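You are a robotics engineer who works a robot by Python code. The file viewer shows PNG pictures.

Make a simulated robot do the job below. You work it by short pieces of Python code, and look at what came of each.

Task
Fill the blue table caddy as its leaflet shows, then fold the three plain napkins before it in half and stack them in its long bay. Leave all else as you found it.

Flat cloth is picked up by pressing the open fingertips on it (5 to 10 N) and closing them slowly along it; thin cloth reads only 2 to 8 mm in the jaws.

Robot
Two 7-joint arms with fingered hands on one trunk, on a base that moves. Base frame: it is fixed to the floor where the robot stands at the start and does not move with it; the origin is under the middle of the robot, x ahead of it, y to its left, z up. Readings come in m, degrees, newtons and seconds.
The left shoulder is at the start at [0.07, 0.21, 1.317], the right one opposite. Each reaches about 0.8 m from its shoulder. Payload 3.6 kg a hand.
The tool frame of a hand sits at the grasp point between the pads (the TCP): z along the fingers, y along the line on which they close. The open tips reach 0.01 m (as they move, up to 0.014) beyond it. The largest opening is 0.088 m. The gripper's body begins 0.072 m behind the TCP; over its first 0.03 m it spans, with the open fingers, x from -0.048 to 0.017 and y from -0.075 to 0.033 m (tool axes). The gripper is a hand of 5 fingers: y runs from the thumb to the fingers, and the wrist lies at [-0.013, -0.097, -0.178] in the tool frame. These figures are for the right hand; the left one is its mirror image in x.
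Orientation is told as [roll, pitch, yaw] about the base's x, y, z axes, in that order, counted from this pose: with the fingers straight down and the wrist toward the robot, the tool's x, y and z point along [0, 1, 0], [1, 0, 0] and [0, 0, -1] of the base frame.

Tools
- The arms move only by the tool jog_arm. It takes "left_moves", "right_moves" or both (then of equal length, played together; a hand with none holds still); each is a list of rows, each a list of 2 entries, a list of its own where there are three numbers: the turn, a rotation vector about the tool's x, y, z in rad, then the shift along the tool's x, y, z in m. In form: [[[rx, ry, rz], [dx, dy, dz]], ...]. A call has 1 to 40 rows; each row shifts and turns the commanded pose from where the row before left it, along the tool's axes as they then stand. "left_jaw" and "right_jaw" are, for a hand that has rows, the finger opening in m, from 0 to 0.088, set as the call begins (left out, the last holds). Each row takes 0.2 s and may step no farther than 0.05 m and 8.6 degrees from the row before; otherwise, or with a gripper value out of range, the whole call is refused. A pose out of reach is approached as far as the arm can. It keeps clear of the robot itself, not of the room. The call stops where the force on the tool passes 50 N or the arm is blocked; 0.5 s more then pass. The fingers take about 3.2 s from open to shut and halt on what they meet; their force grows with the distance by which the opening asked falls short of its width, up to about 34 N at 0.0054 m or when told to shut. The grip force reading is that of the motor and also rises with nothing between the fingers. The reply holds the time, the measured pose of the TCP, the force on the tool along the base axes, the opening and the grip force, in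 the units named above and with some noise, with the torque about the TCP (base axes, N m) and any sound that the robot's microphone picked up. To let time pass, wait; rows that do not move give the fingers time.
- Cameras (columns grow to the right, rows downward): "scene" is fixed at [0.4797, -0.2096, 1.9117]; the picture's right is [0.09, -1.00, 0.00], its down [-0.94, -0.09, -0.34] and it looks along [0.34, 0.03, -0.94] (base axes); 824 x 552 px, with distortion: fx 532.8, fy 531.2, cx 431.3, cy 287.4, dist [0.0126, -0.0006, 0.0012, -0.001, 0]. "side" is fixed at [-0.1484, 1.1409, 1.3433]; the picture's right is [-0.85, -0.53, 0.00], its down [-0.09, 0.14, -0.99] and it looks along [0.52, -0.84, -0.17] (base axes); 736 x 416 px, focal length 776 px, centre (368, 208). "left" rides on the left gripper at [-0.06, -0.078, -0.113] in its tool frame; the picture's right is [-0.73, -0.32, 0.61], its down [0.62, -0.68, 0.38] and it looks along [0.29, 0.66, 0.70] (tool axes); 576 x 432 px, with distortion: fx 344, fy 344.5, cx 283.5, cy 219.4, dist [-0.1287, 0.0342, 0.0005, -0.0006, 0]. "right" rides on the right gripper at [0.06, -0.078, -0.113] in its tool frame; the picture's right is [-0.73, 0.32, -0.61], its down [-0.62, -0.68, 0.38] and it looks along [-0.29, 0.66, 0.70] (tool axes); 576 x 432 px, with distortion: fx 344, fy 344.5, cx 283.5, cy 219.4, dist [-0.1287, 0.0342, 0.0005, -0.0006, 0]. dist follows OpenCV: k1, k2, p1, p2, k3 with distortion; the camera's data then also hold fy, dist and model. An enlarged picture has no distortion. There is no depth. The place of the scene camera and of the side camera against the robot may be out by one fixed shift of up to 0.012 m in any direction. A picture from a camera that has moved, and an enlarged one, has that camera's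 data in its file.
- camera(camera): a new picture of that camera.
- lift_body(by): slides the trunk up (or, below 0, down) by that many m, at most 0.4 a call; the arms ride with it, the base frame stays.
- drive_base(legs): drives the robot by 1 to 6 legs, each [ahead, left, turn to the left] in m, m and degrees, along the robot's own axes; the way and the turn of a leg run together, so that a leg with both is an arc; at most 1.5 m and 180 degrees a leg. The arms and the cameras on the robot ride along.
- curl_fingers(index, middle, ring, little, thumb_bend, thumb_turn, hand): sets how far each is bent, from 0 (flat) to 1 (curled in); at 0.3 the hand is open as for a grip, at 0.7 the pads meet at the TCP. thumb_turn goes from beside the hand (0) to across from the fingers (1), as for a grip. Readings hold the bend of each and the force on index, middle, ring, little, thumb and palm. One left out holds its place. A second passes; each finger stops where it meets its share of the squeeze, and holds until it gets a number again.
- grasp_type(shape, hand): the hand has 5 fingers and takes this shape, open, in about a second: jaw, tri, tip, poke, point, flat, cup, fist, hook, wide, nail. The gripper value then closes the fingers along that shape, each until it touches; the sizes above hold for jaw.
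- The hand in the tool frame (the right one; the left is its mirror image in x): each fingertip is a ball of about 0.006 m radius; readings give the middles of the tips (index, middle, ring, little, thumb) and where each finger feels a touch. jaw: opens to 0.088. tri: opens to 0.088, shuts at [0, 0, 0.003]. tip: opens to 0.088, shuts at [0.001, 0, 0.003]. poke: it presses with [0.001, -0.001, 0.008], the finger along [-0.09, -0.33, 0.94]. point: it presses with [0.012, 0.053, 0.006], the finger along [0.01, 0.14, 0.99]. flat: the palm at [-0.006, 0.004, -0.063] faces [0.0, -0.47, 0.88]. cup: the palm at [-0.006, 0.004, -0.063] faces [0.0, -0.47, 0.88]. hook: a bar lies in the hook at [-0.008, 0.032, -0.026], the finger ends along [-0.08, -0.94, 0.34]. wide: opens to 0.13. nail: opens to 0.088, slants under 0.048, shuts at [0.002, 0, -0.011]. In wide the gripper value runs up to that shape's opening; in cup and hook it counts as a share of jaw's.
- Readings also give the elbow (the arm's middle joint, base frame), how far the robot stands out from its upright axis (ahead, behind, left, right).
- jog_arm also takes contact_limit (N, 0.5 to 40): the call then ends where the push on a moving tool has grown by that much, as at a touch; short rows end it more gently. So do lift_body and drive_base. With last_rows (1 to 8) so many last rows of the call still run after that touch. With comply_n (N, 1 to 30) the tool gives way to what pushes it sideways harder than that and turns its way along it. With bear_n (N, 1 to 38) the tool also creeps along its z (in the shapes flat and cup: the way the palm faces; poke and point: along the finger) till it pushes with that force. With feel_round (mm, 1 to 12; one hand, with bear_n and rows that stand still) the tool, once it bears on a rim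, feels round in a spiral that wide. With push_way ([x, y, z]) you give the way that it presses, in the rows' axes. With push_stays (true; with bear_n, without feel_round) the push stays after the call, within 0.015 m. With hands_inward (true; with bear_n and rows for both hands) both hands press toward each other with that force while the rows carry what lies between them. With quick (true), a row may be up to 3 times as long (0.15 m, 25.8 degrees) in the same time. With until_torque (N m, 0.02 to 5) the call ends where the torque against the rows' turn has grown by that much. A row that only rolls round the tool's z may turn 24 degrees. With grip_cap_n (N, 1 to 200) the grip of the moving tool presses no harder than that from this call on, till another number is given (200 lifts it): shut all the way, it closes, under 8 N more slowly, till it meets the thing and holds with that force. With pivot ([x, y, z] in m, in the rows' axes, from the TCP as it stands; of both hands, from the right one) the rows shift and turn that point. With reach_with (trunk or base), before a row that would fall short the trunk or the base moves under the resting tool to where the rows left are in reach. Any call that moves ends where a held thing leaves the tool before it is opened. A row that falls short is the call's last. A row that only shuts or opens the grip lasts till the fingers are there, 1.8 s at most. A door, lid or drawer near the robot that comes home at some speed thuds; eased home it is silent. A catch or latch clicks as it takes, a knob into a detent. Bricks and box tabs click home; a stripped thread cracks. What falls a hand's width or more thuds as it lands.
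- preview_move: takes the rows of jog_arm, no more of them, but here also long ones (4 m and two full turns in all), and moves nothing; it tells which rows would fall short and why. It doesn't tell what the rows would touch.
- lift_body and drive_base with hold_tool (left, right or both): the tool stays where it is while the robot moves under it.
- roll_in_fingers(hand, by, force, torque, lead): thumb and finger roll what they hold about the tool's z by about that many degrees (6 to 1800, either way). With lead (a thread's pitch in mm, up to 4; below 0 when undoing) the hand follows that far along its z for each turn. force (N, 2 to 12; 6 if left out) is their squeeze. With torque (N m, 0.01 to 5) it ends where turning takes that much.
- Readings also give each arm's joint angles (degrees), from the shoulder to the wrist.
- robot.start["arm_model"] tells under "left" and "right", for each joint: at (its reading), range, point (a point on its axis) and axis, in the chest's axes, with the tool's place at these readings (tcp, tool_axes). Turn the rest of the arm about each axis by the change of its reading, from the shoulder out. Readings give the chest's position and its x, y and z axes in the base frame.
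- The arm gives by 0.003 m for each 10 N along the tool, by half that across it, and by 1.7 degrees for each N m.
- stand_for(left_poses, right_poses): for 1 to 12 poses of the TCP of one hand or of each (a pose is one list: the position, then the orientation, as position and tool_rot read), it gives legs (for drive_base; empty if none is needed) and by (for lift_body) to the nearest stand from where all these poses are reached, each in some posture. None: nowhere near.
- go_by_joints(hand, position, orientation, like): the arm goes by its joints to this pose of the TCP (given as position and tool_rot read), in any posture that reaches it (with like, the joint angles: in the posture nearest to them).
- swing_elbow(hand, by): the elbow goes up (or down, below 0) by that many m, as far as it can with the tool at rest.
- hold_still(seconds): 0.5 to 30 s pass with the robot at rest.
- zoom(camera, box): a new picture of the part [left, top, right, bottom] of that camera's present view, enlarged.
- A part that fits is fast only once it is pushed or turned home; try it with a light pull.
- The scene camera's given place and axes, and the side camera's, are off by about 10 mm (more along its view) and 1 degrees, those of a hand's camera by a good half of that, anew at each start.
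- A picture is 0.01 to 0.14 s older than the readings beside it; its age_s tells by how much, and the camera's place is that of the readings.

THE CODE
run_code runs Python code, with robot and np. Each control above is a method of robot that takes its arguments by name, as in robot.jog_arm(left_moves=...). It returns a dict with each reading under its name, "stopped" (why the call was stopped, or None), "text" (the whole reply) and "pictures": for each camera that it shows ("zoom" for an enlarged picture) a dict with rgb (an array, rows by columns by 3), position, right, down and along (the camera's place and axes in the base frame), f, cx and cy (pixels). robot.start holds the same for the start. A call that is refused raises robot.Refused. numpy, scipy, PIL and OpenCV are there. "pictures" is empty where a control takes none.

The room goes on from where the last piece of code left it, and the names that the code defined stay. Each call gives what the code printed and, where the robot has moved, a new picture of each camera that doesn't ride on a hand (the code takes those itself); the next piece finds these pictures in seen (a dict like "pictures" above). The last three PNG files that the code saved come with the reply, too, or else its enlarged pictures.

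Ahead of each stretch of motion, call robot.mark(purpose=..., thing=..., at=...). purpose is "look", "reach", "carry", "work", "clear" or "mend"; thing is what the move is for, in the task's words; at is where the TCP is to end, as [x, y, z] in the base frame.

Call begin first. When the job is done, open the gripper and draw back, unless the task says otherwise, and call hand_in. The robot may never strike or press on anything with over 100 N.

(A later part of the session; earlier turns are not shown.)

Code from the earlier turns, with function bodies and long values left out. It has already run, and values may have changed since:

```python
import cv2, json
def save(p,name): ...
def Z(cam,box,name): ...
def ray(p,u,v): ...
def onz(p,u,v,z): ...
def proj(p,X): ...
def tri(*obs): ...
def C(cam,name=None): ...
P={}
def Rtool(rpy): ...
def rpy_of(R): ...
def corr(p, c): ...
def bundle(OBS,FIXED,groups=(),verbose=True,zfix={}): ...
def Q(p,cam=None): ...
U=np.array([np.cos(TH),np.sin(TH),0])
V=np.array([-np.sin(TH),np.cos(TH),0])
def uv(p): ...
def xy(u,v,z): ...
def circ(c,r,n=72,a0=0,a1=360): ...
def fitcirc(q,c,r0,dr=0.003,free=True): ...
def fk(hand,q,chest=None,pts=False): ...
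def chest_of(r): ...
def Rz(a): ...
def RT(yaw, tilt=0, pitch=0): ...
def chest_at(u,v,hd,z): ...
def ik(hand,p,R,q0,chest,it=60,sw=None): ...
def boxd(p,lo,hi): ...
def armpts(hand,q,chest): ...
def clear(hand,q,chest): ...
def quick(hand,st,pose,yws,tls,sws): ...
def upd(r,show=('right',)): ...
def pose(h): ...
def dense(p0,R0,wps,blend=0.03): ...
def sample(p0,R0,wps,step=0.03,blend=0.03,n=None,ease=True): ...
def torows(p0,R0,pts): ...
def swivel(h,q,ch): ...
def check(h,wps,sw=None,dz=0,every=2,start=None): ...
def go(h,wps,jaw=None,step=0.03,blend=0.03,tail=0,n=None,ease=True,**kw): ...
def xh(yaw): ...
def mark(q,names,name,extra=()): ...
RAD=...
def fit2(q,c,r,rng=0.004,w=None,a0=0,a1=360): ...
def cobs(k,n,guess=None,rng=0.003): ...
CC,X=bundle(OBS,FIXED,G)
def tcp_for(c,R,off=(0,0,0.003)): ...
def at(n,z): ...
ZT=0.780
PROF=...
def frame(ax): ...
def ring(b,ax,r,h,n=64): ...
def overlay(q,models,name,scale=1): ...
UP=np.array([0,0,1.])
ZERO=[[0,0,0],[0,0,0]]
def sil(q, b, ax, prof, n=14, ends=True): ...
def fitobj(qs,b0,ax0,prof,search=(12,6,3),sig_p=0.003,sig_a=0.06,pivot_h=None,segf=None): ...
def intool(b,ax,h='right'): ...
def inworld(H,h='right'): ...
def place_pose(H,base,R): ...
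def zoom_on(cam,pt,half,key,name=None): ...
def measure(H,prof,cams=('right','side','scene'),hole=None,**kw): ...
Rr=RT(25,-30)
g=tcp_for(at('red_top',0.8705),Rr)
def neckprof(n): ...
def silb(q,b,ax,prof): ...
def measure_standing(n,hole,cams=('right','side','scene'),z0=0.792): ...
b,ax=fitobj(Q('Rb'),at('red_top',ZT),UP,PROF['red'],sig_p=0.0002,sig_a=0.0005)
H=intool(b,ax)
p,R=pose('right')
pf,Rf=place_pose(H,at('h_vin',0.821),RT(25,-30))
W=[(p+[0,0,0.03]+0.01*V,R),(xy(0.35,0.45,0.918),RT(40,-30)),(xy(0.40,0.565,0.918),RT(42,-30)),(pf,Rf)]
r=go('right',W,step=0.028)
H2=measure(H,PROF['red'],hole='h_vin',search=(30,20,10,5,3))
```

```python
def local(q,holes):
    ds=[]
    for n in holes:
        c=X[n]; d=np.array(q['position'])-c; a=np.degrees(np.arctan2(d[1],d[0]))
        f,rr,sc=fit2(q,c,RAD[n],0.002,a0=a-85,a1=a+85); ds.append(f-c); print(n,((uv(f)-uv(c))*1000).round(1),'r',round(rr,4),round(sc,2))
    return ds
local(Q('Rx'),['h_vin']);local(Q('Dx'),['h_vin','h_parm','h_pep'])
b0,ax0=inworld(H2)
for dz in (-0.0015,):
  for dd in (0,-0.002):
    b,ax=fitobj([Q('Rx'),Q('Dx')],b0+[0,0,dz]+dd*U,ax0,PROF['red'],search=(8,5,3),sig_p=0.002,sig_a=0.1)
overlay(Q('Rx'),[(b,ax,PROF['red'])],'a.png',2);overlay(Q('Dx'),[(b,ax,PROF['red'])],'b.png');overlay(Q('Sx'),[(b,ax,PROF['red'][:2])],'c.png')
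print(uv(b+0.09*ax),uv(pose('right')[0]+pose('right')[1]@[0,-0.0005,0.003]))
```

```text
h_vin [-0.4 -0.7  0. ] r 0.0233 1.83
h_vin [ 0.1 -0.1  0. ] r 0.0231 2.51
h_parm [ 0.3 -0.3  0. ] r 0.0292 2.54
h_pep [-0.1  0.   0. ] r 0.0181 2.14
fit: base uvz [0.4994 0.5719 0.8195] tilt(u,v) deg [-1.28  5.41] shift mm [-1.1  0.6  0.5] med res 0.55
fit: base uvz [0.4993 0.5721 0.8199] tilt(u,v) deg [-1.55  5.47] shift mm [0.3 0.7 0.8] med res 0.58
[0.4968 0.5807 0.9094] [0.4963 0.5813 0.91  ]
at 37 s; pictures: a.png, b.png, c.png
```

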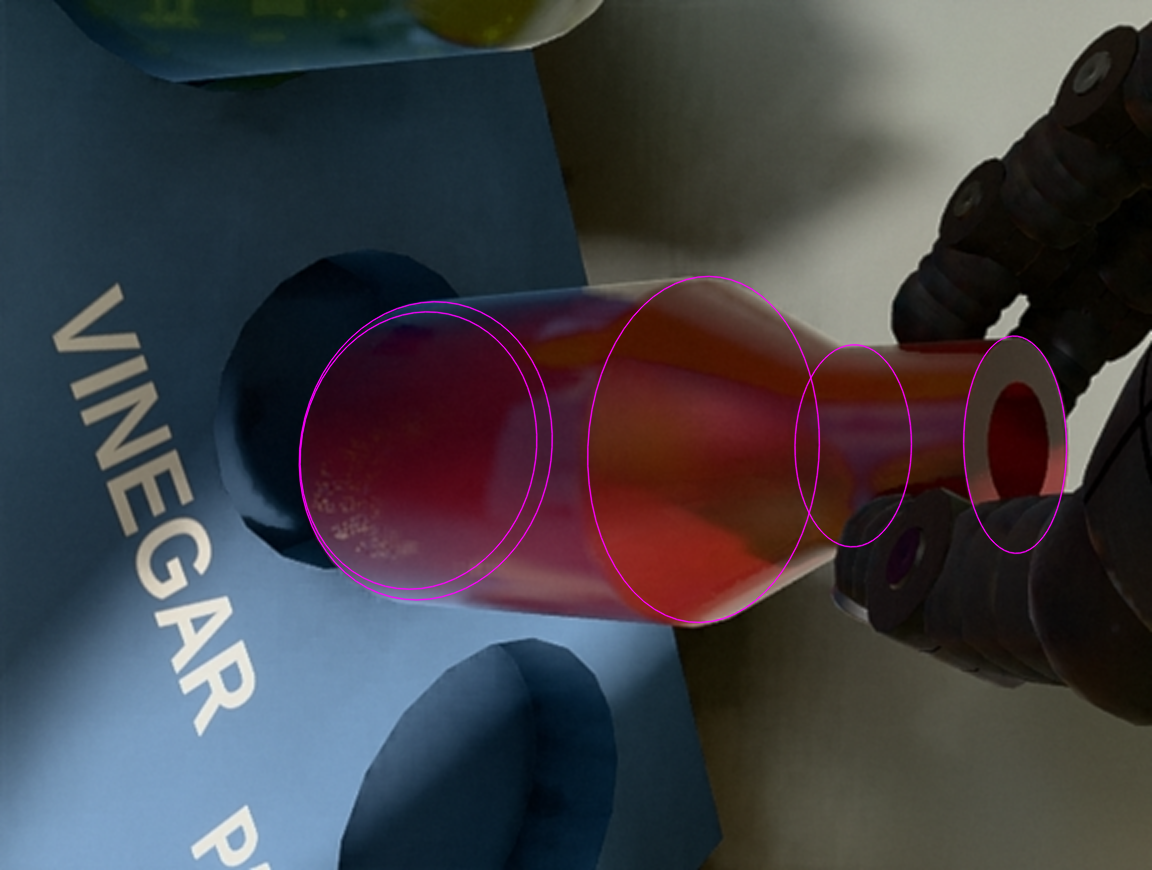

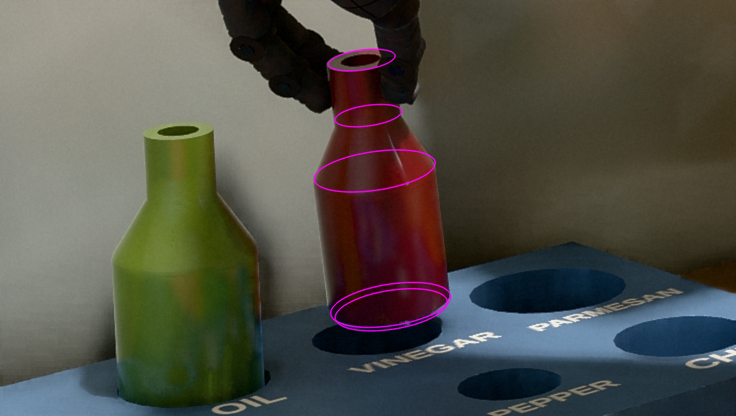

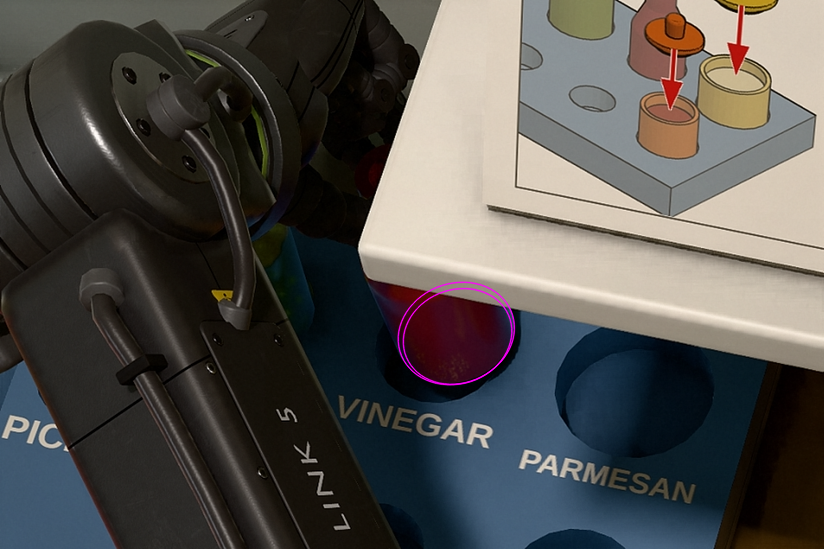

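```python
H2=intool(b,ax); p,R=pose('right')
off=(-0.3*U+1.0*V)*1e-3
p1,R1=place_pose(H2,at('h_vin',0.816)+off,R)
p2=p1+[0,0,-0.012]; p3=p1-off*0.8+[0,0,-0.031]
check('right',[(p1,R1)],every=5)
p0,R0=pose('right')
pts=sample(p0,R0,[(p1,R1)],n=2,ease=False)+sample(p1,R1,[(p2,R1),(p3,R1)],step=0.005,blend=0.003,ease=False)
r=upd(robot.jog_arm(right_moves=torows(p0,R0,pts),contact_limit=6))
print(uv(inworld(H2)[0]))
H3=measure(H2,neckprof('red'),hole='h_vin',cams=('right','side'),segf=silb,sig_p=0.002)
```

```text
0 [0.496 0.583 0.909] e0.000 [ 37.  34. -23.  86.  15. -75.   3.] sw42 {'shelf': (0.026, 'fore'), 'wall': (0.088, 'flange')}
every row is in reach
right fingertips at the last pose, as now bent (base frame): [[1.176, 0.063, 0.903], [1.18, 0.05, 0.91], [1.159, 0.057, 0.968], [1.16, 0.05, 0.977], [1.15, 0.048, 0.907]]
STOPPED: stopped in row 9 (right hand): the force on the tool changed by as much as was asked; the commanded pose now lies on the row's line, as far along as the tool got
right uvz [0.4968 0.5822 0.8848] rot [-25.5, -0.8, 17.4] F [0.6, 2.2, 0.8] w 0.0175 g 10.6 q [35.1, 33.8, -23.7, 84.3, 13.2, -71.5, 3.9] elbow [0.135 0.443 0.993]
["right joints allow a turn about the tool's z of: [100.0, -80.0]", "stopped in row 9 (right hand): the force on the tool changed by as much as was asked; the commanded pose now lies on the row's line, as far along as the tool got"]
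[0.4978 0.5802 0.7914]
fit: base uvz [0.4922 0.5823 0.7912] tilt(u,v) deg [ 6.18 -2.65] shift mm [ 4.2 -2.8 -0.9] med res 0.56
base - hole mm [ -5.    2.2 -20.8]
at 39 s; pictures: scene, side, a.png, b.png
```

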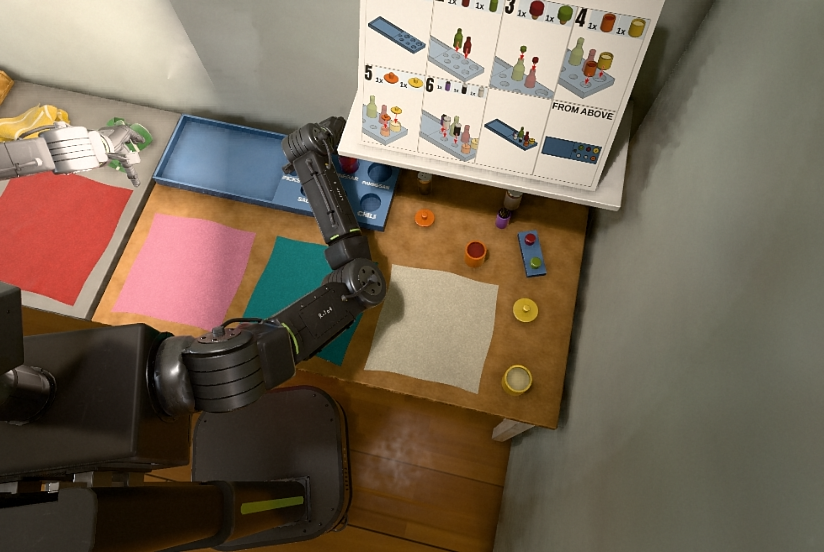

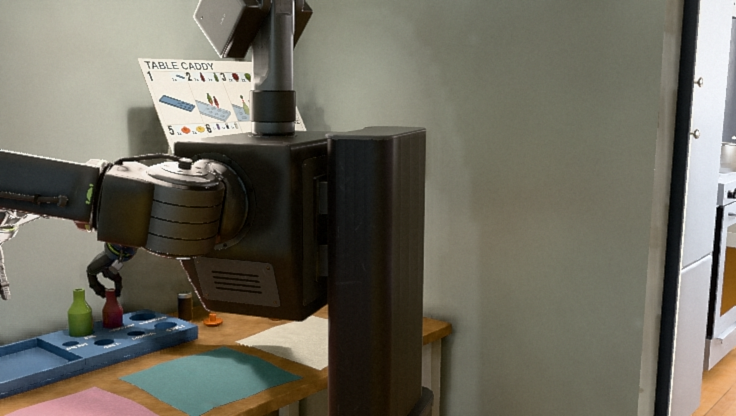

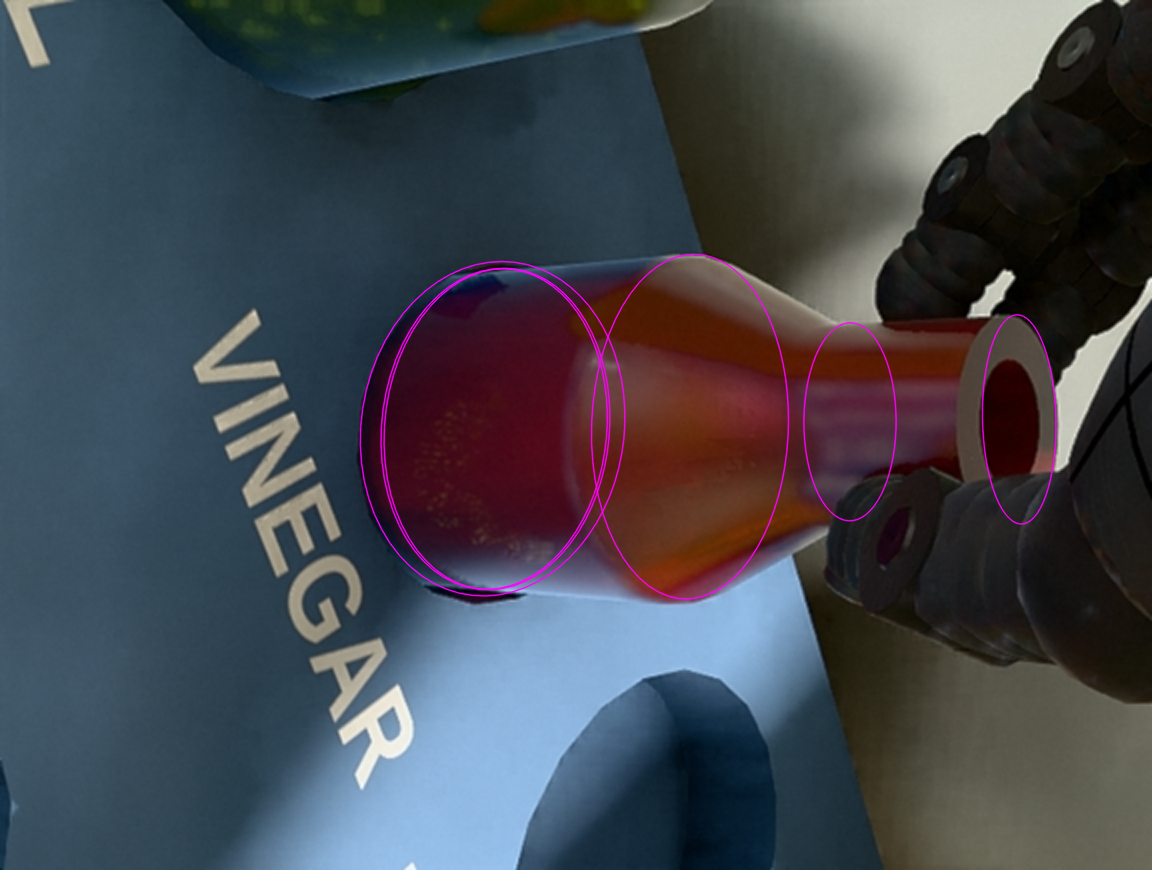

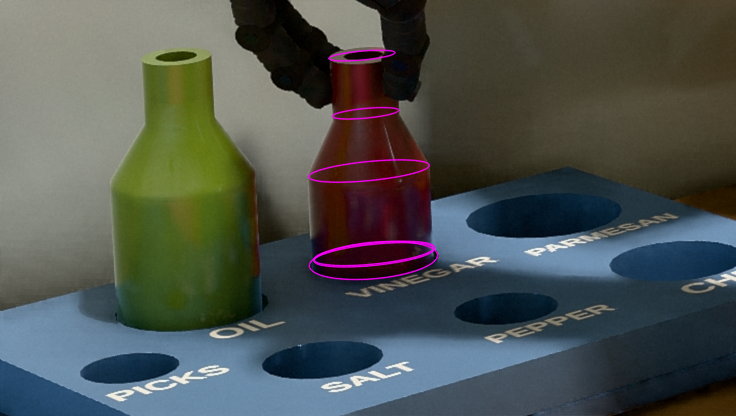

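```python
robot.mark(purpose='clear',thing='red vinegar bottle',at=(pose('right')[0]+[0,0,0.03]).tolist())
r=upd(robot.jog_arm(right_moves=[ZERO],right_jaw=0.044))
br,qs_r=measure_standing('red','h_vin')
p,R=pose('right')
Rs=RT(35,-30); gs=tcp_for(at('rstop',0.8045),Rs)
W=[(p+0.008*xh(25)+[0,0,0.03],RT(30,-32)),(xy(0.40,0.565,0.912),RT(44,-32)),(xy(0.33,0.43,0.895),RT(40,-30)),(xy(0.375,0.15,0.855),Rs)]
check('right',W+[(gs,Rs)],every=3)
```

```text
right uvz [0.4966 0.582  0.8847] rot [-25.6, -0.7, 17.4] F [0.5, 1.5, 0.2] w 0.043 g 0.1 q [35.0, 33.9, -23.7, 84.2, 13.2, -71.5, 3.9] elbow [0.135 0.443 0.993]
["right joints allow a turn about the tool's z of: [100.0, -80.0]"]
fit: base uvz [0.4972 0.58   0.7921] tilt(u,v) deg [ 0. -0.] shift mm [-0.1 -0.1  0.1] med res 0.45
0 [0.496 0.584 0.892] e0.000 [ 36.  34. -24.  85.  13. -72.   3.] sw43 {'shelf': (0.04, 'fore'), 'wall': (0.09, 'flange')}
3 [0.444 0.576 0.913] e0.000 [ 27.  43. -23. 103.  18. -74.  -2.] sw50 {'shelf': (0.028, 'wrist'), 'wall': (0.148, 'flange')}
6 [0.381 0.529 0.907] e0.000 [  7.  57. -13. 118.  26. -67.   1.] sw63 {'shelf': (0.04, 'wrist'), 'wall': (0.211, 'flange')}
9 [0.342 0.453 0.898] e0.000 [-26.  68.  12. 123.  31. -54.   7.] sw80 {'shelf': (0.077, 'wrist'), 'wall': (0.204, 'elbow')}
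12 [0.339 0.371 0.887] e0.000 [-44.  64.  32. 116.  41. -44.  -7.] sw83 {'shelf': (0.083, 'wrist'), 'wall': (0.193, 'elbow')}
15 [0.353 0.287 0.875] e0.000 [-52.  65.  39. 101.  57. -33. -23.] sw89 {'shelf': (0.077, 'wrist'), 'wall': (0.187, 'elbow')}
18 [0.367 0.202 0.862] e0.000 [-54.  71.  38.  82.  86. -25. -50.] sw97 {'shelf': (0.073, 'wrist'), 'wall': (0.17, 'wrist')}
21 [0.39  0.137 0.83 ] e0.000 [-18.  72.   7.  53. 114. -29. -86.] sw93 {'shelf': (0.082, 'wrist'), 'wall': (0.106, 'wrist')}
23 [0.404 0.125 0.807] e0.000 [  4.  66.  -3.  37. 111. -36. -97.] sw80 {'shelf': (0.096, 'wrist'), 'wall': (0.094, 'wrist')}
every row is in reach
right fingertips at the last pose, as now bent (base frame): [[1.035, -0.371, 0.798], [1.041, -0.382, 0.806], [1.005, -0.386, 0.857], [1.007, -0.391, 0.867], [0.988, -0.403, 0.803]]
at 41 s; pictures: scene, side, a.png, b.png, c.png
```

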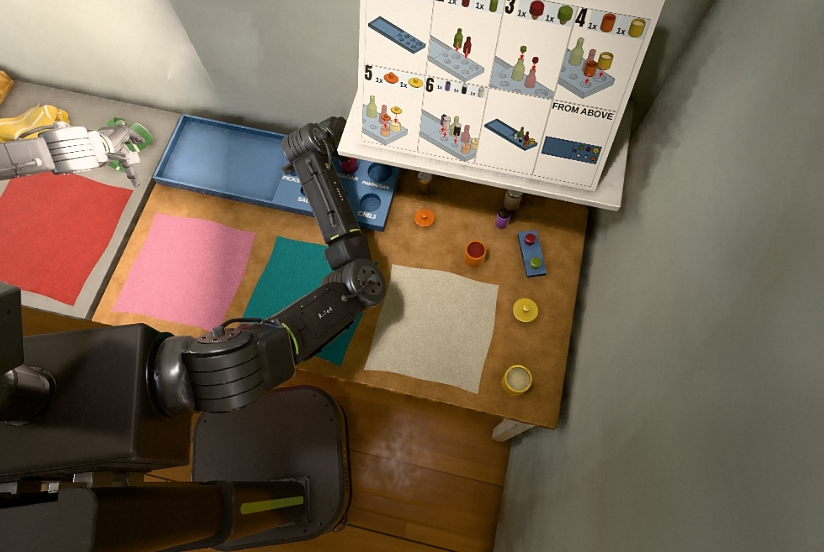

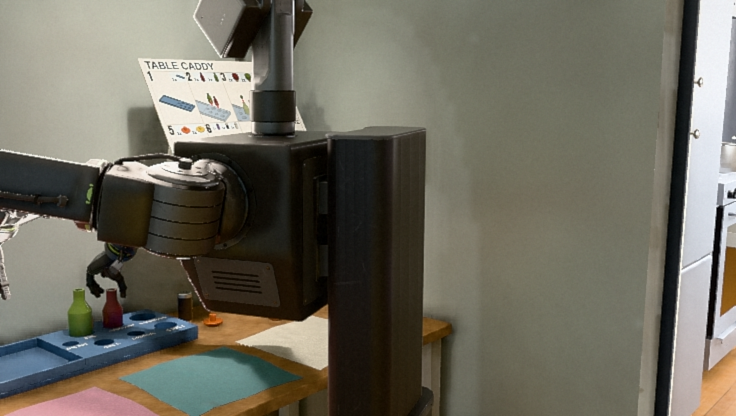

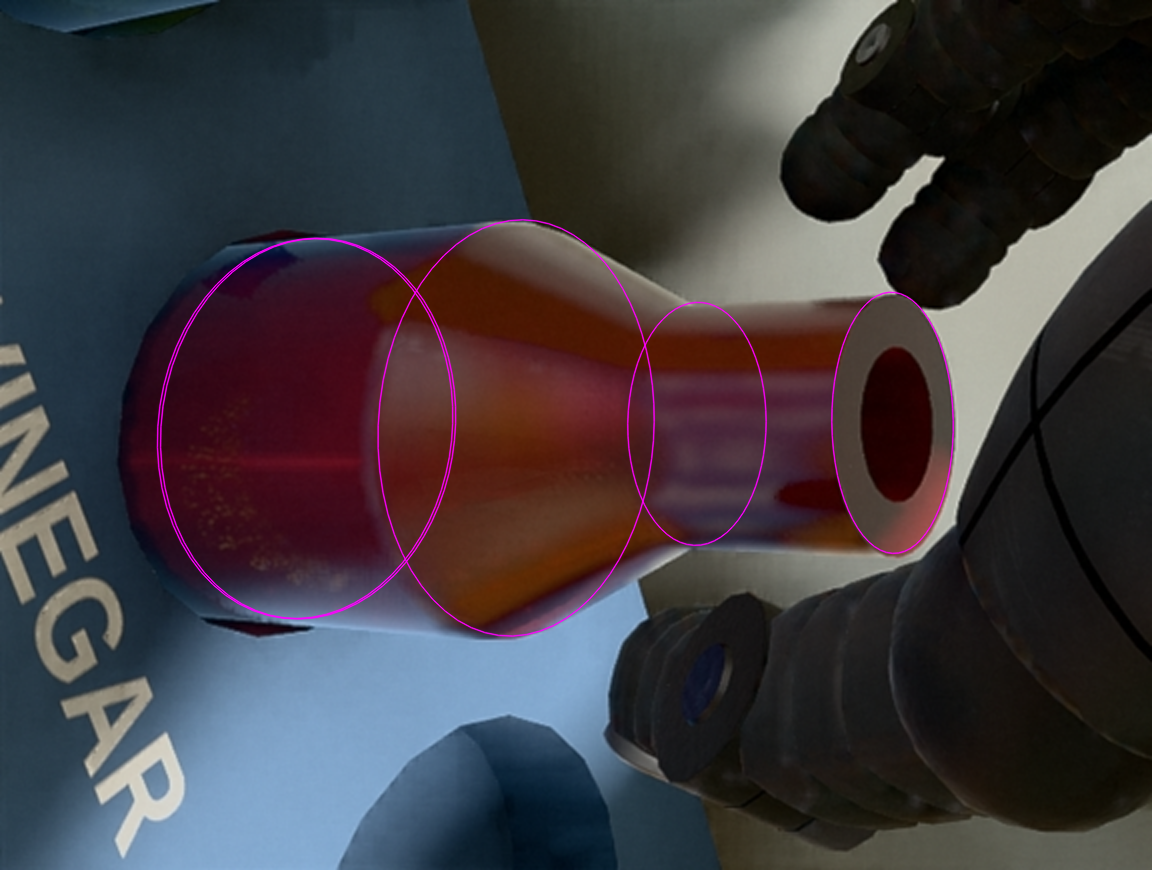

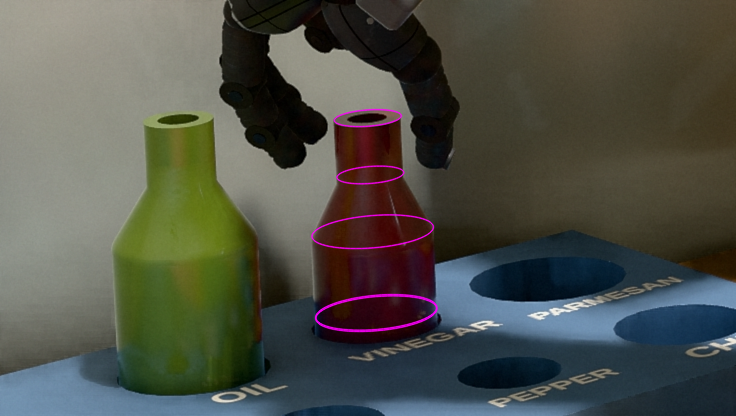

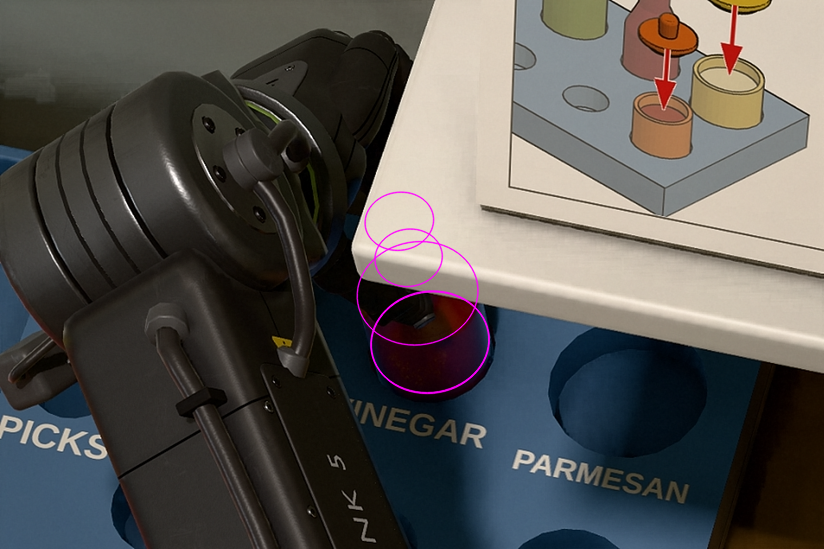

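```python
robot.mark(purpose='reach',thing='red stopper',at=gs.tolist())
W[-1]=(xy(0.378,0.142,0.86),Rs)
r=go('right',W,step=0.033)
r=upd(robot.grasp_type(shape='tip',hand='right')); print(r['right_fingertips'])
P['Rs0']=C('right','a.png')
q=zoom_on('right',0.5*(X['rstop']+X['gstop']),70,'Rs1','b.png')
print(proj(q,[X['rstop'],X['gstop']]))
```

```text
right uvz [0.3787 0.1421 0.858 ] rot [-29.8, -0.2, 27.5] F [-0.4, 2.7, -0.3] w 0.043 g 0.0 q [-30.9, 67.1, 29.2, 64.1, 96.1, -35.2, -74.3] elbow [-0.014  0.254  1.087]
["right joints allow a turn about the tool's z of: [10.0, -60.0]"]
  err mm [ 0.7  0.1 -2. ] deg 0.3 sw 83 shelf (np.float64(0.068), 'wrist') chest z 1.1916
right uvz [0.3787 0.142  0.858 ] rot [-29.9, -0.1, 27.5] F [-0.4, 2.6, -0.3] w 0.0813 g 0.0 q [-31.0, 67.1, 29.2, 64.2, 95.9, -35.1, -74.1] elbow [-0.014  0.254  1.087]
[[0.0, 0.0485, 0.0023], [-0.0065, -0.0031, -0.0384], [-0.0209, -0.0061, -0.047], [-0.0306, -0.0074, -0.0514], [0.0, -0.0494, 0.0011]]
[[389.1616  96.2341]
 [186.8985 352.7737]]
at 47 s; pictures: scene, side, a.png, b.png
```

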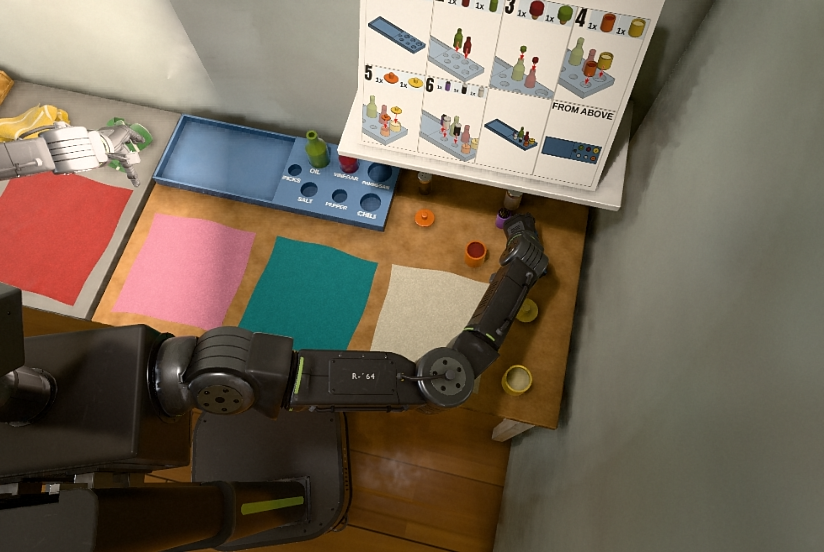

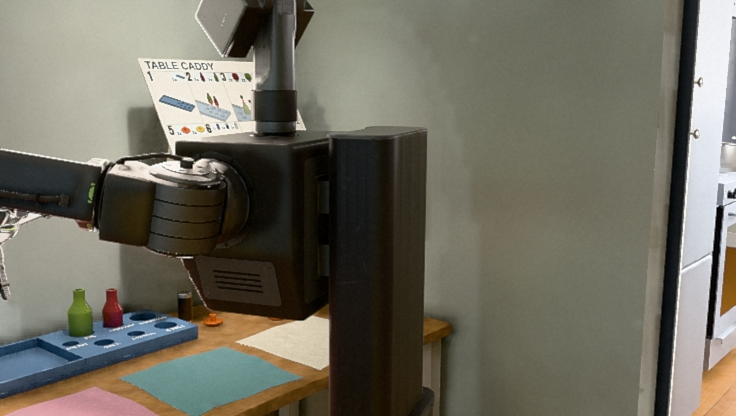

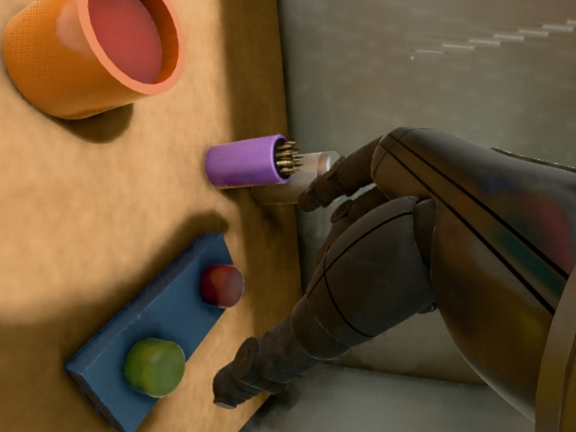

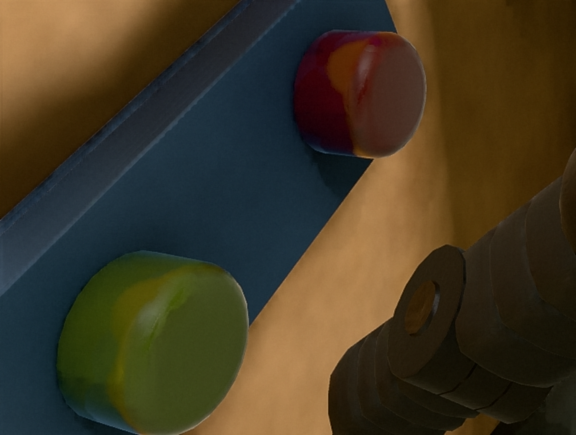

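```python
def hull_seg(q,b,ax,prof,n=60):
    pts=np.vstack([ring(b,ax,r_,h,240) for r_,h in prof]); px=proj(q,pts).astype(np.float32)
    idx=cv2.convexHull(px,returnPoints=False)[:,0]; 
    c=px[idx].mean(0); an=np.arctan2(px[idx,1]-c[1],px[idx,0]-c[0]); o=np.argsort(an); an=an[o]; Pq=pts[idx][o]; pq=px[idx][o]-c
    an=np.r_[an[-1]-2*np.pi,an,an[0]+2*np.pi]; Pq=np.vstack([Pq[-1],Pq,Pq[0]]); pq=np.vstack([pq[-1],pq,pq[0]])
    out=[]
    for a in np.linspace(-np.pi,np.pi,n,endpoint=False):
        j=np.searchsorted(an,a)-1; nn=np.array([-np.sin(a),np.cos(a)]); d0=pq[j]@nn; d1=pq[j+1]@nn; t=d0/(d0-d1+1e-12)
        out.append(Pq[j]+(Pq[j+1]-Pq[j])*np.clip(t,0,1))
    return [np.array(out)]
def head(r_=0.012,h=0.016,f=0.003): return [(r_,0),(r_,h-f),(r_-0.3*f,h-0.3*f),(r_-f,h)]
SB={}
for rr,hh in [(0.0118,0.015),(0.012,0.016),(0.0124,0.016)]:
    print(rr,hh)
    for n in ['rstop','gstop']:
        SB[n,rr]=fitobj([Q('Rs1'),Q('S2'),Q('D8')],at(n,0.8118-hh),UP,head(rr,hh),search=(8,4,2),sig_p=0.003,sig_a=0.0001,segf=hull_seg)
mods=[(*SB[n,0.012],head()) for n in ['rstop','gstop']]
overlay(Q('Rs1'),mods,'a.png',2); overlay(Q('D8'),mods,'b.png'); overlay(Q('S2'),mods,'c.png')
```

```text
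0.0118 0.015
fit: base uvz [0.4052 0.1234 0.798 ] tilt(u,v) deg [-0.  0.] shift mm [ 0.3 -0.1  1.2] med res 0.84
fit: base uvz [0.3496 0.102  0.7976] tilt(u,v) deg [-0.  0.] shift mm [0.2 0.2 0.8] med res 0.57
0.012 0.016
fit: base uvz [0.406  0.1233 0.7967] tilt(u,v) deg [0. 0.] shift mm [ 1.  -0.4  0.9] med res 0.45
fit: base uvz [0.3503 0.1015 0.7966] tilt(u,v) deg [0. 0.] shift mm [ 0.8 -0.4  0.8] med res 0.48
0.0124 0.016
fit: base uvz [0.406  0.1233 0.7969] tilt(u,v) deg [-0.  0.] shift mm [ 1.1 -0.3  1.1] med res 0.42
fit: base uvz [0.3506 0.1015 0.7964] tilt(u,v) deg [ 0. -0.] shift mm [ 1.1 -0.4  0.6] med res 0.48
at 47 s; pictures: a.png, b.png, c.png
```

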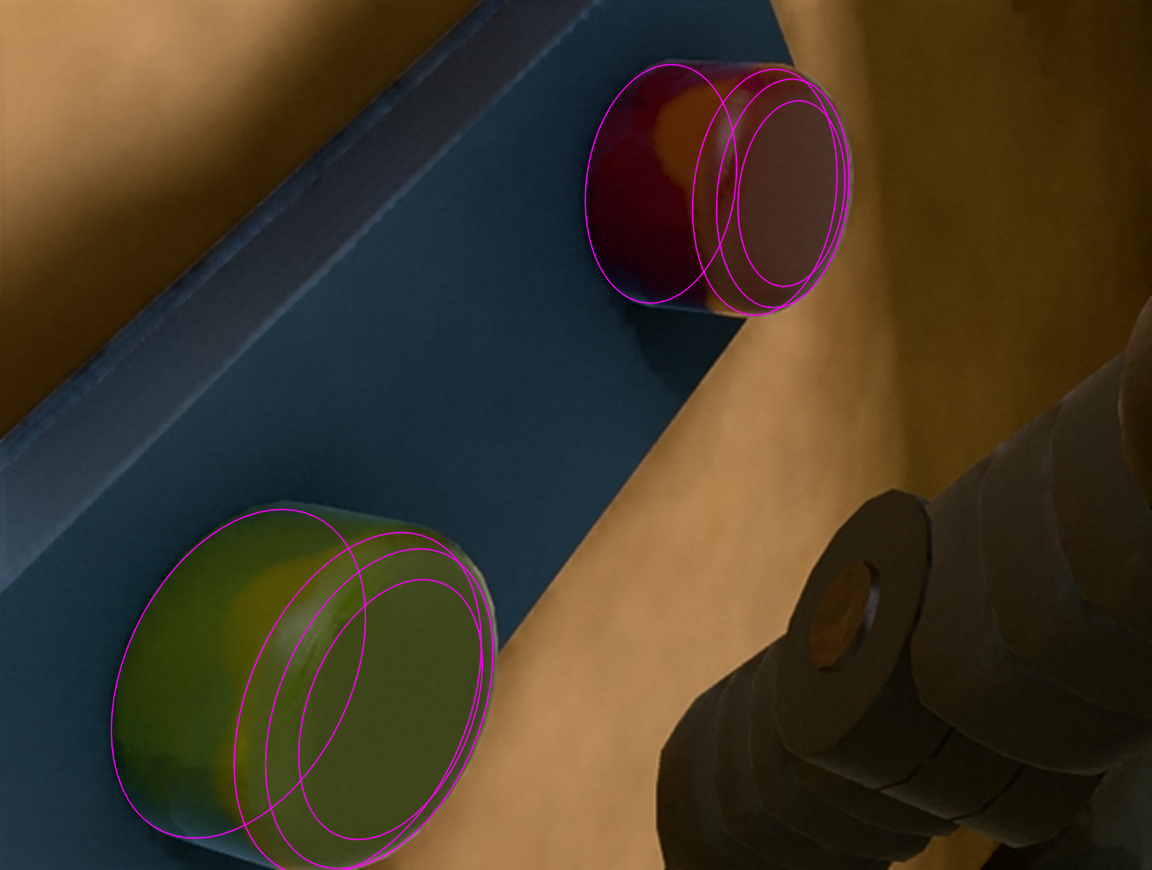

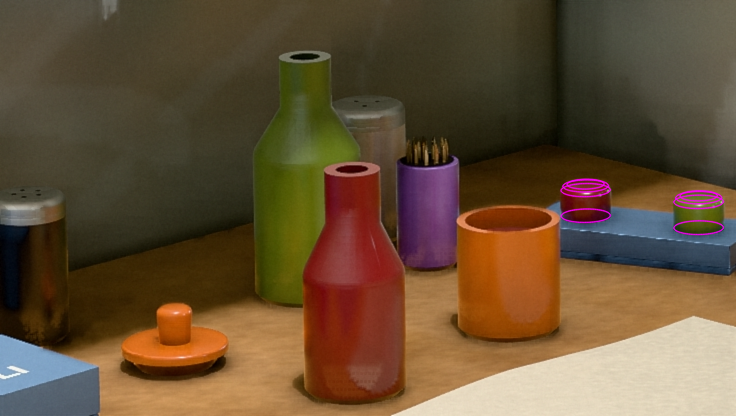

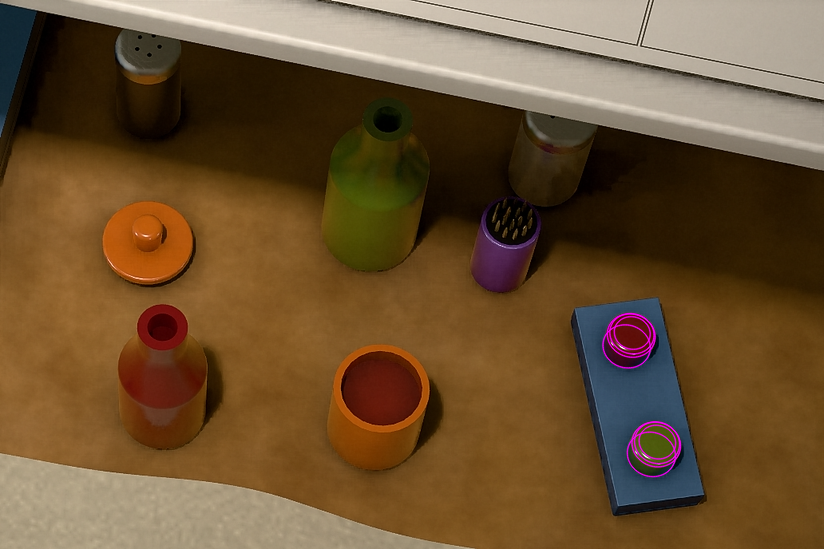

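```python
PROF['stop']=head(0.0124,0.016)
c=SB['rstop',0.0124][0].copy(); c[2]=0.8052
gs=tcp_for(c,Rs,(0,0,0.0027))
r=go('right',[(gs+0.008*xh(35)+[0,0,0.022],Rs),(gs,Rs)],jaw=0.04,n=9,blend=0.015); print(r['right_fingertips'])
q=zoom_on('right',c,60,'Rx'); b,ax=fitobj([q],SB['rstop',0.0124][0],UP,PROF['stop'],search=(8,4,2),sig_p=0.0005,sig_a=0.0001,segf=hull_seg)
p,R=pose('right'); print('centre in tool',R.T@(b+0.008*UP-p))
overlay(q,[(b,ax,PROF['stop'])],'a.png',2)
```

```text
right uvz [0.4059 0.1244 0.8077] rot [-29.9, -0.2, 27.5] F [-0.1, 2.2, -0.3] w 0.0398 g 0.0 q [4.3, 61.8, 9.1, 38.0, 97.9, -40.0, -95.5] elbow [0.048 0.293 1.053]
["right joints allow a turn about the tool's z of: [20.0, -10.0]"]
  err mm [ 0.6 -0.   0.2] deg 0.3 sw 68 shelf (np.float64(0.094), 'wrist') chest z 1.1916
[[0.0003, 0.0265, 0.0027], [-0.007, -0.0031, -0.039], [-0.0209, -0.0061, -0.047], [-0.0306, -0.0074, -0.0514], [0.0, -0.0259, 0.0032]]
fit: base uvz [0.4058 0.1232 0.7968] tilt(u,v) deg [-0. -0.] shift mm [-0.2 -0.1 -0.1] med res 0.55
centre in tool [ 0.0006 -0.0008  0.003 ]
at 51 s; pictures: scene, side, a.png
```

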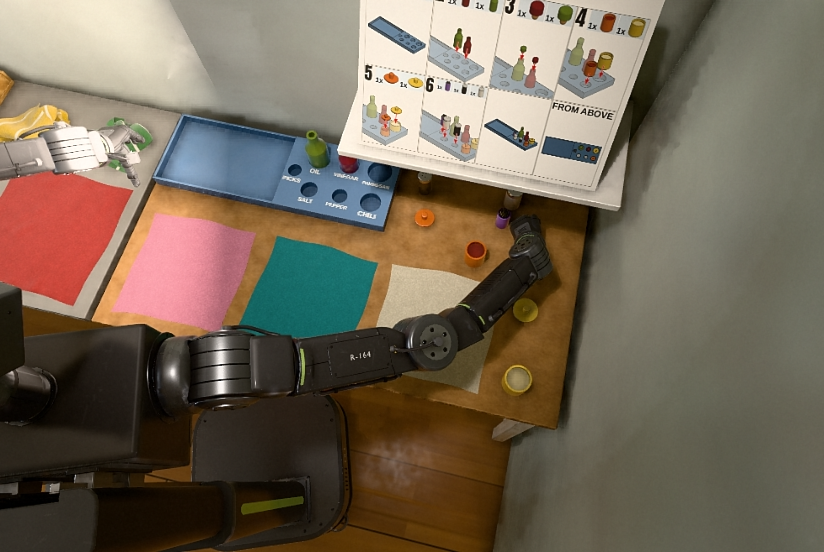

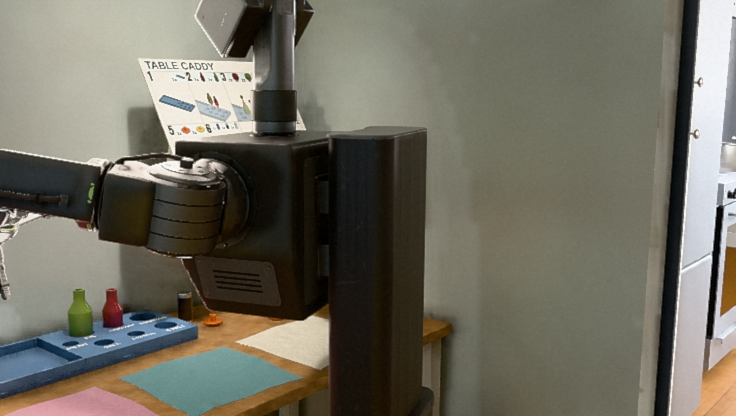

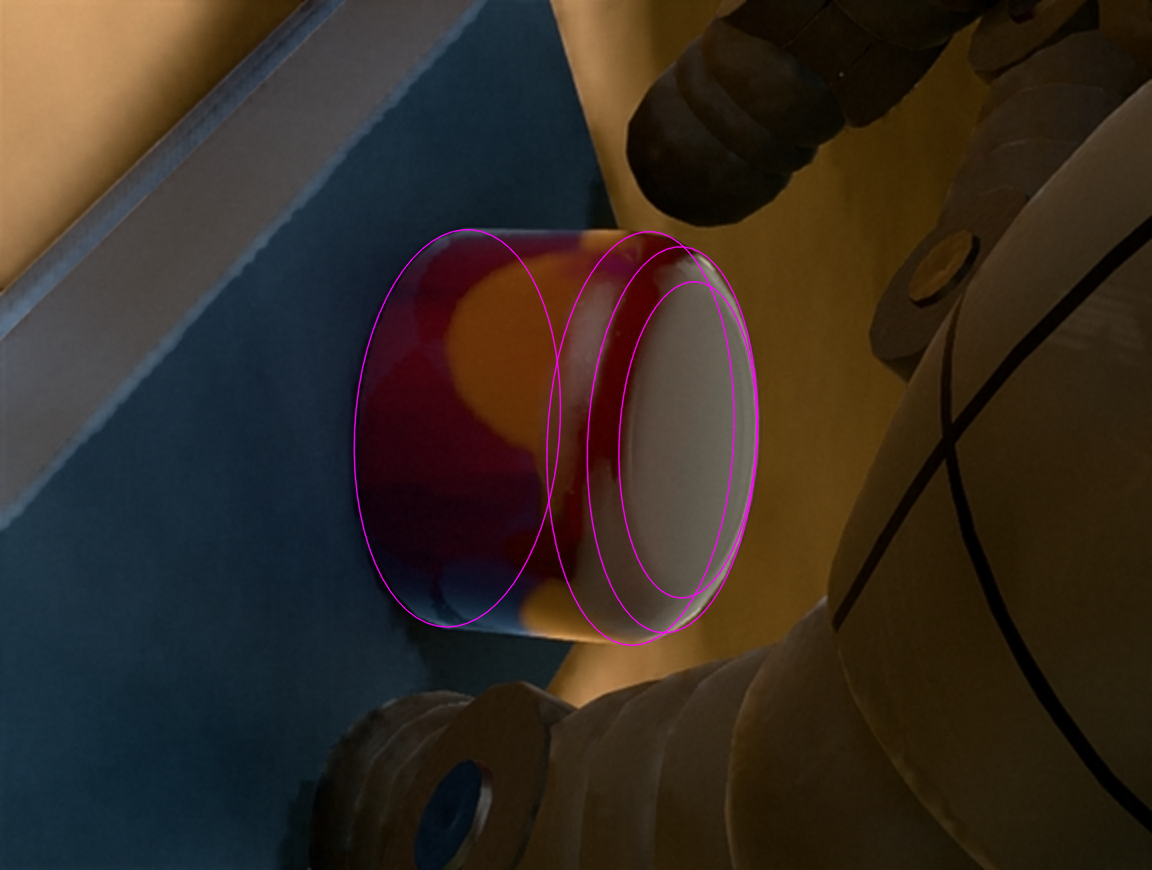

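```python
r=upd(robot.jog_arm(right_moves=[ZERO]*2,right_jaw=0.0,grip_cap_n=15)); print(r['right_fingertips'],r['right_finger forces'])
q=zoom_on('right',c,60,'Rx'); b,ax=fitobj([q],b,UP,PROF['stop'],search=(8,4,2),sig_p=0.0003,sig_a=0.001,segf=hull_seg); H=intool(b,ax)
robot.mark(purpose='carry',thing='red stopper',at=(br+[0,0,0.111]).tolist())
p,R=pose('right')
r=go('right',[(p+[0,0,0.03],R)],step=0.012)
q=zoom_on('right',inworld(H)[0],60,'Rx')
overlay(q,[(*inworld(H),[(0.005,-0.012),(0.007,-0.006),(0.007,0)]+PROF['stop'])],'a.png',2)
```

```text
right uvz [0.4059 0.1243 0.8075] rot [-29.9, -0.2, 27.5] F [0.1, 2.4, -0.4] w 0.0185 g 15.0 q [4.2, 61.8, 9.1, 38.0, 97.9, -39.9, -95.5] elbow [0.048 0.293 1.053]
["right joints allow a turn about the tool's z of: [20.0, -10.0]"]
[[-0.0005, 0.0137, 0.0029], [-0.0069, -0.003, -0.048], [-0.0212, -0.0061, -0.053], [-0.0305, -0.0064, -0.0581], [0.0001, -0.0161, 0.0023]] [13.7, 0.1, 0.0, 0.0, 13.6, 0.0]
fit: base uvz [0.4058 0.1228 0.7966] tilt(u,v) deg [-0.   -0.01] shift mm [-0.  -0.4 -0.2] med res 0.47
right uvz [0.4059 0.124  0.8372] rot [-29.9, -0.1, 27.4] F [0.0, 2.2, -0.6] w 0.018 g 15.1 q [-4.5, 66.8, 9.9, 45.8, 100.9, -38.5, -87.9] elbow [0.034 0.275 1.072]
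["right joints allow a turn about the tool's z of: [20.0, -20.0]"]
  err mm [ 0.  -0.3 -0.3] deg 0.1 sw 76 shelf (np.float64(0.068), 'wrist') chest z 1.1904
at 55 s; pictures: scene, side, a.png
```

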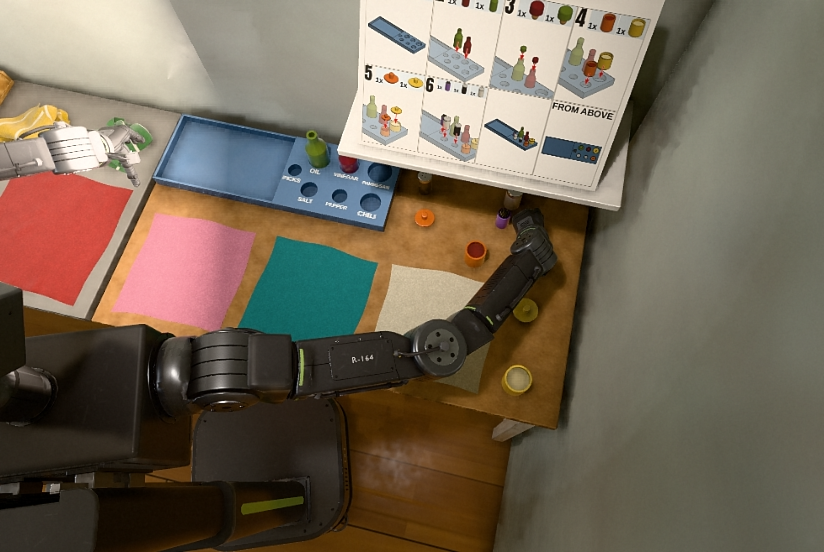

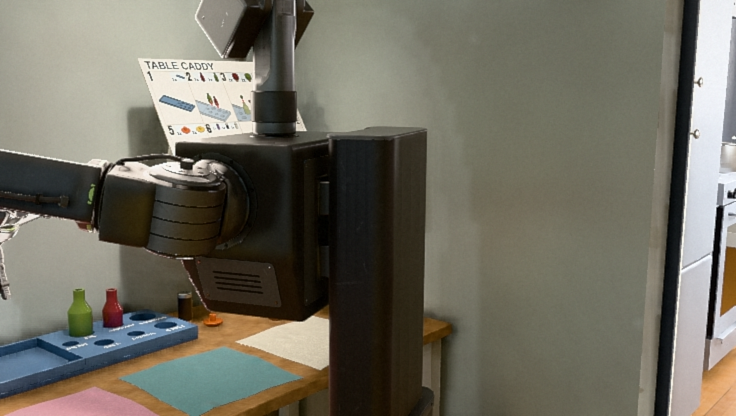

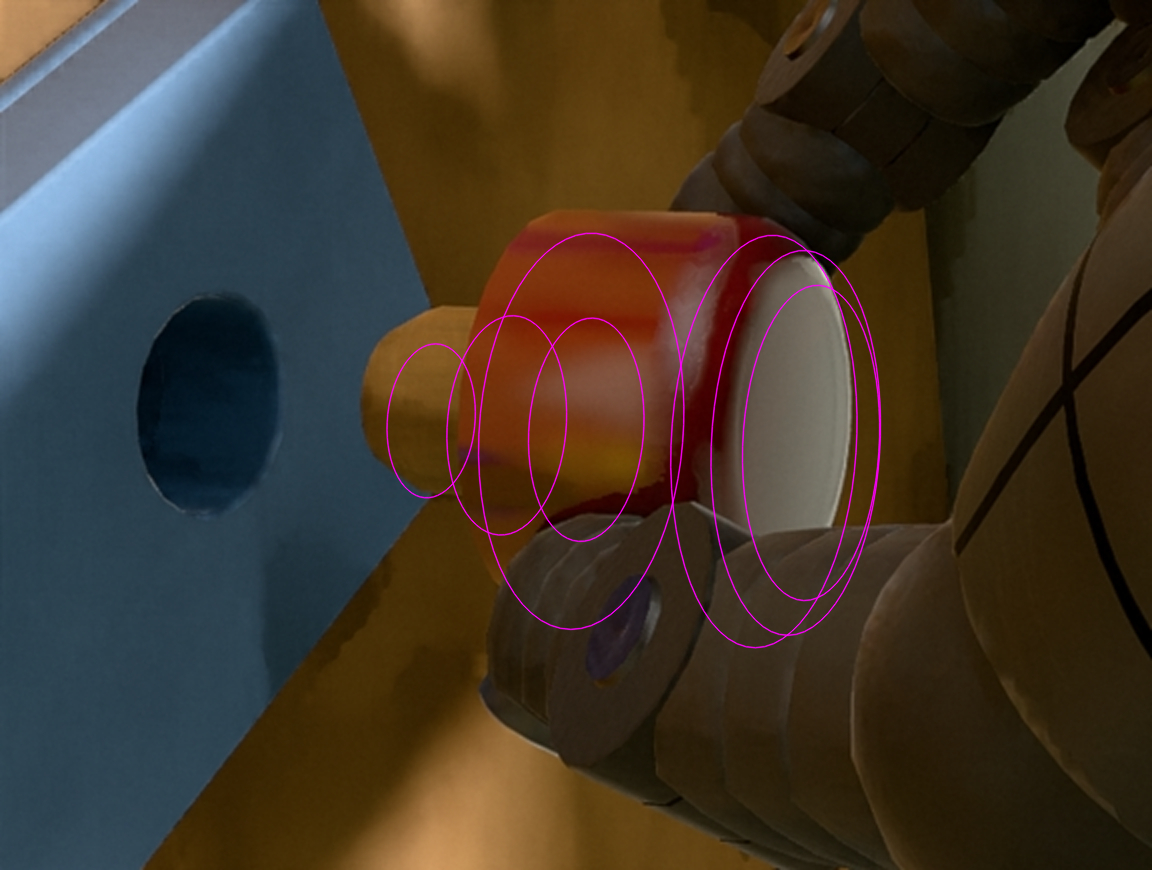

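```python
q_old=q
P['Ry']=robot.zoom(camera='right',box=[170,210,350,345])['pictures']['zoom']; q=Q('Ry')
PROF['stopfull']=[(0.004,-0.012),(0.006,-0.009),(0.0065,-0.004)]
def stopseg(q,b,ax,prof):
    hs=hull_seg(q,b,ax,PROF['stop'],60)[0]
    return [hs]
b0,ax0=inworld(H)
for qq in (q_old,q):
    b,ax=fitobj([qq],b0+0.0015*xh(35)-0.001*UP,ax0,PROF['stop'],search=(10,6,3,2),sig_p=0.002,sig_a=0.1,pivot_h=0.008,segf=hull_seg)
    p,R=pose('right'); print('centre in tool',R.T@(b+0.008*ax-p),R.T@ax)
overlay(q,[(b,ax,PROF['stopfull']+PROF['stop'])],'a.png',2)
```

```text
fit: base uvz [0.4028 0.1247 0.8261] tilt(u,v) deg [ 4.53 -1.79] shift mm [-1.4  0.8  0.8] med res 0.23
centre in tool [ 0.0031 -0.0018  0.0019] [-0.5582  0.0485 -0.8283]
fit: base uvz [0.4035 0.1245 0.8258] tilt(u,v) deg [ 4.17 -1.34] shift mm [-0.9  0.7  0.5] med res 0.16
centre in tool [ 0.0029 -0.0013  0.0023] [-0.5498  0.0478 -0.8339]
at 55 s; pictures: a.png
```

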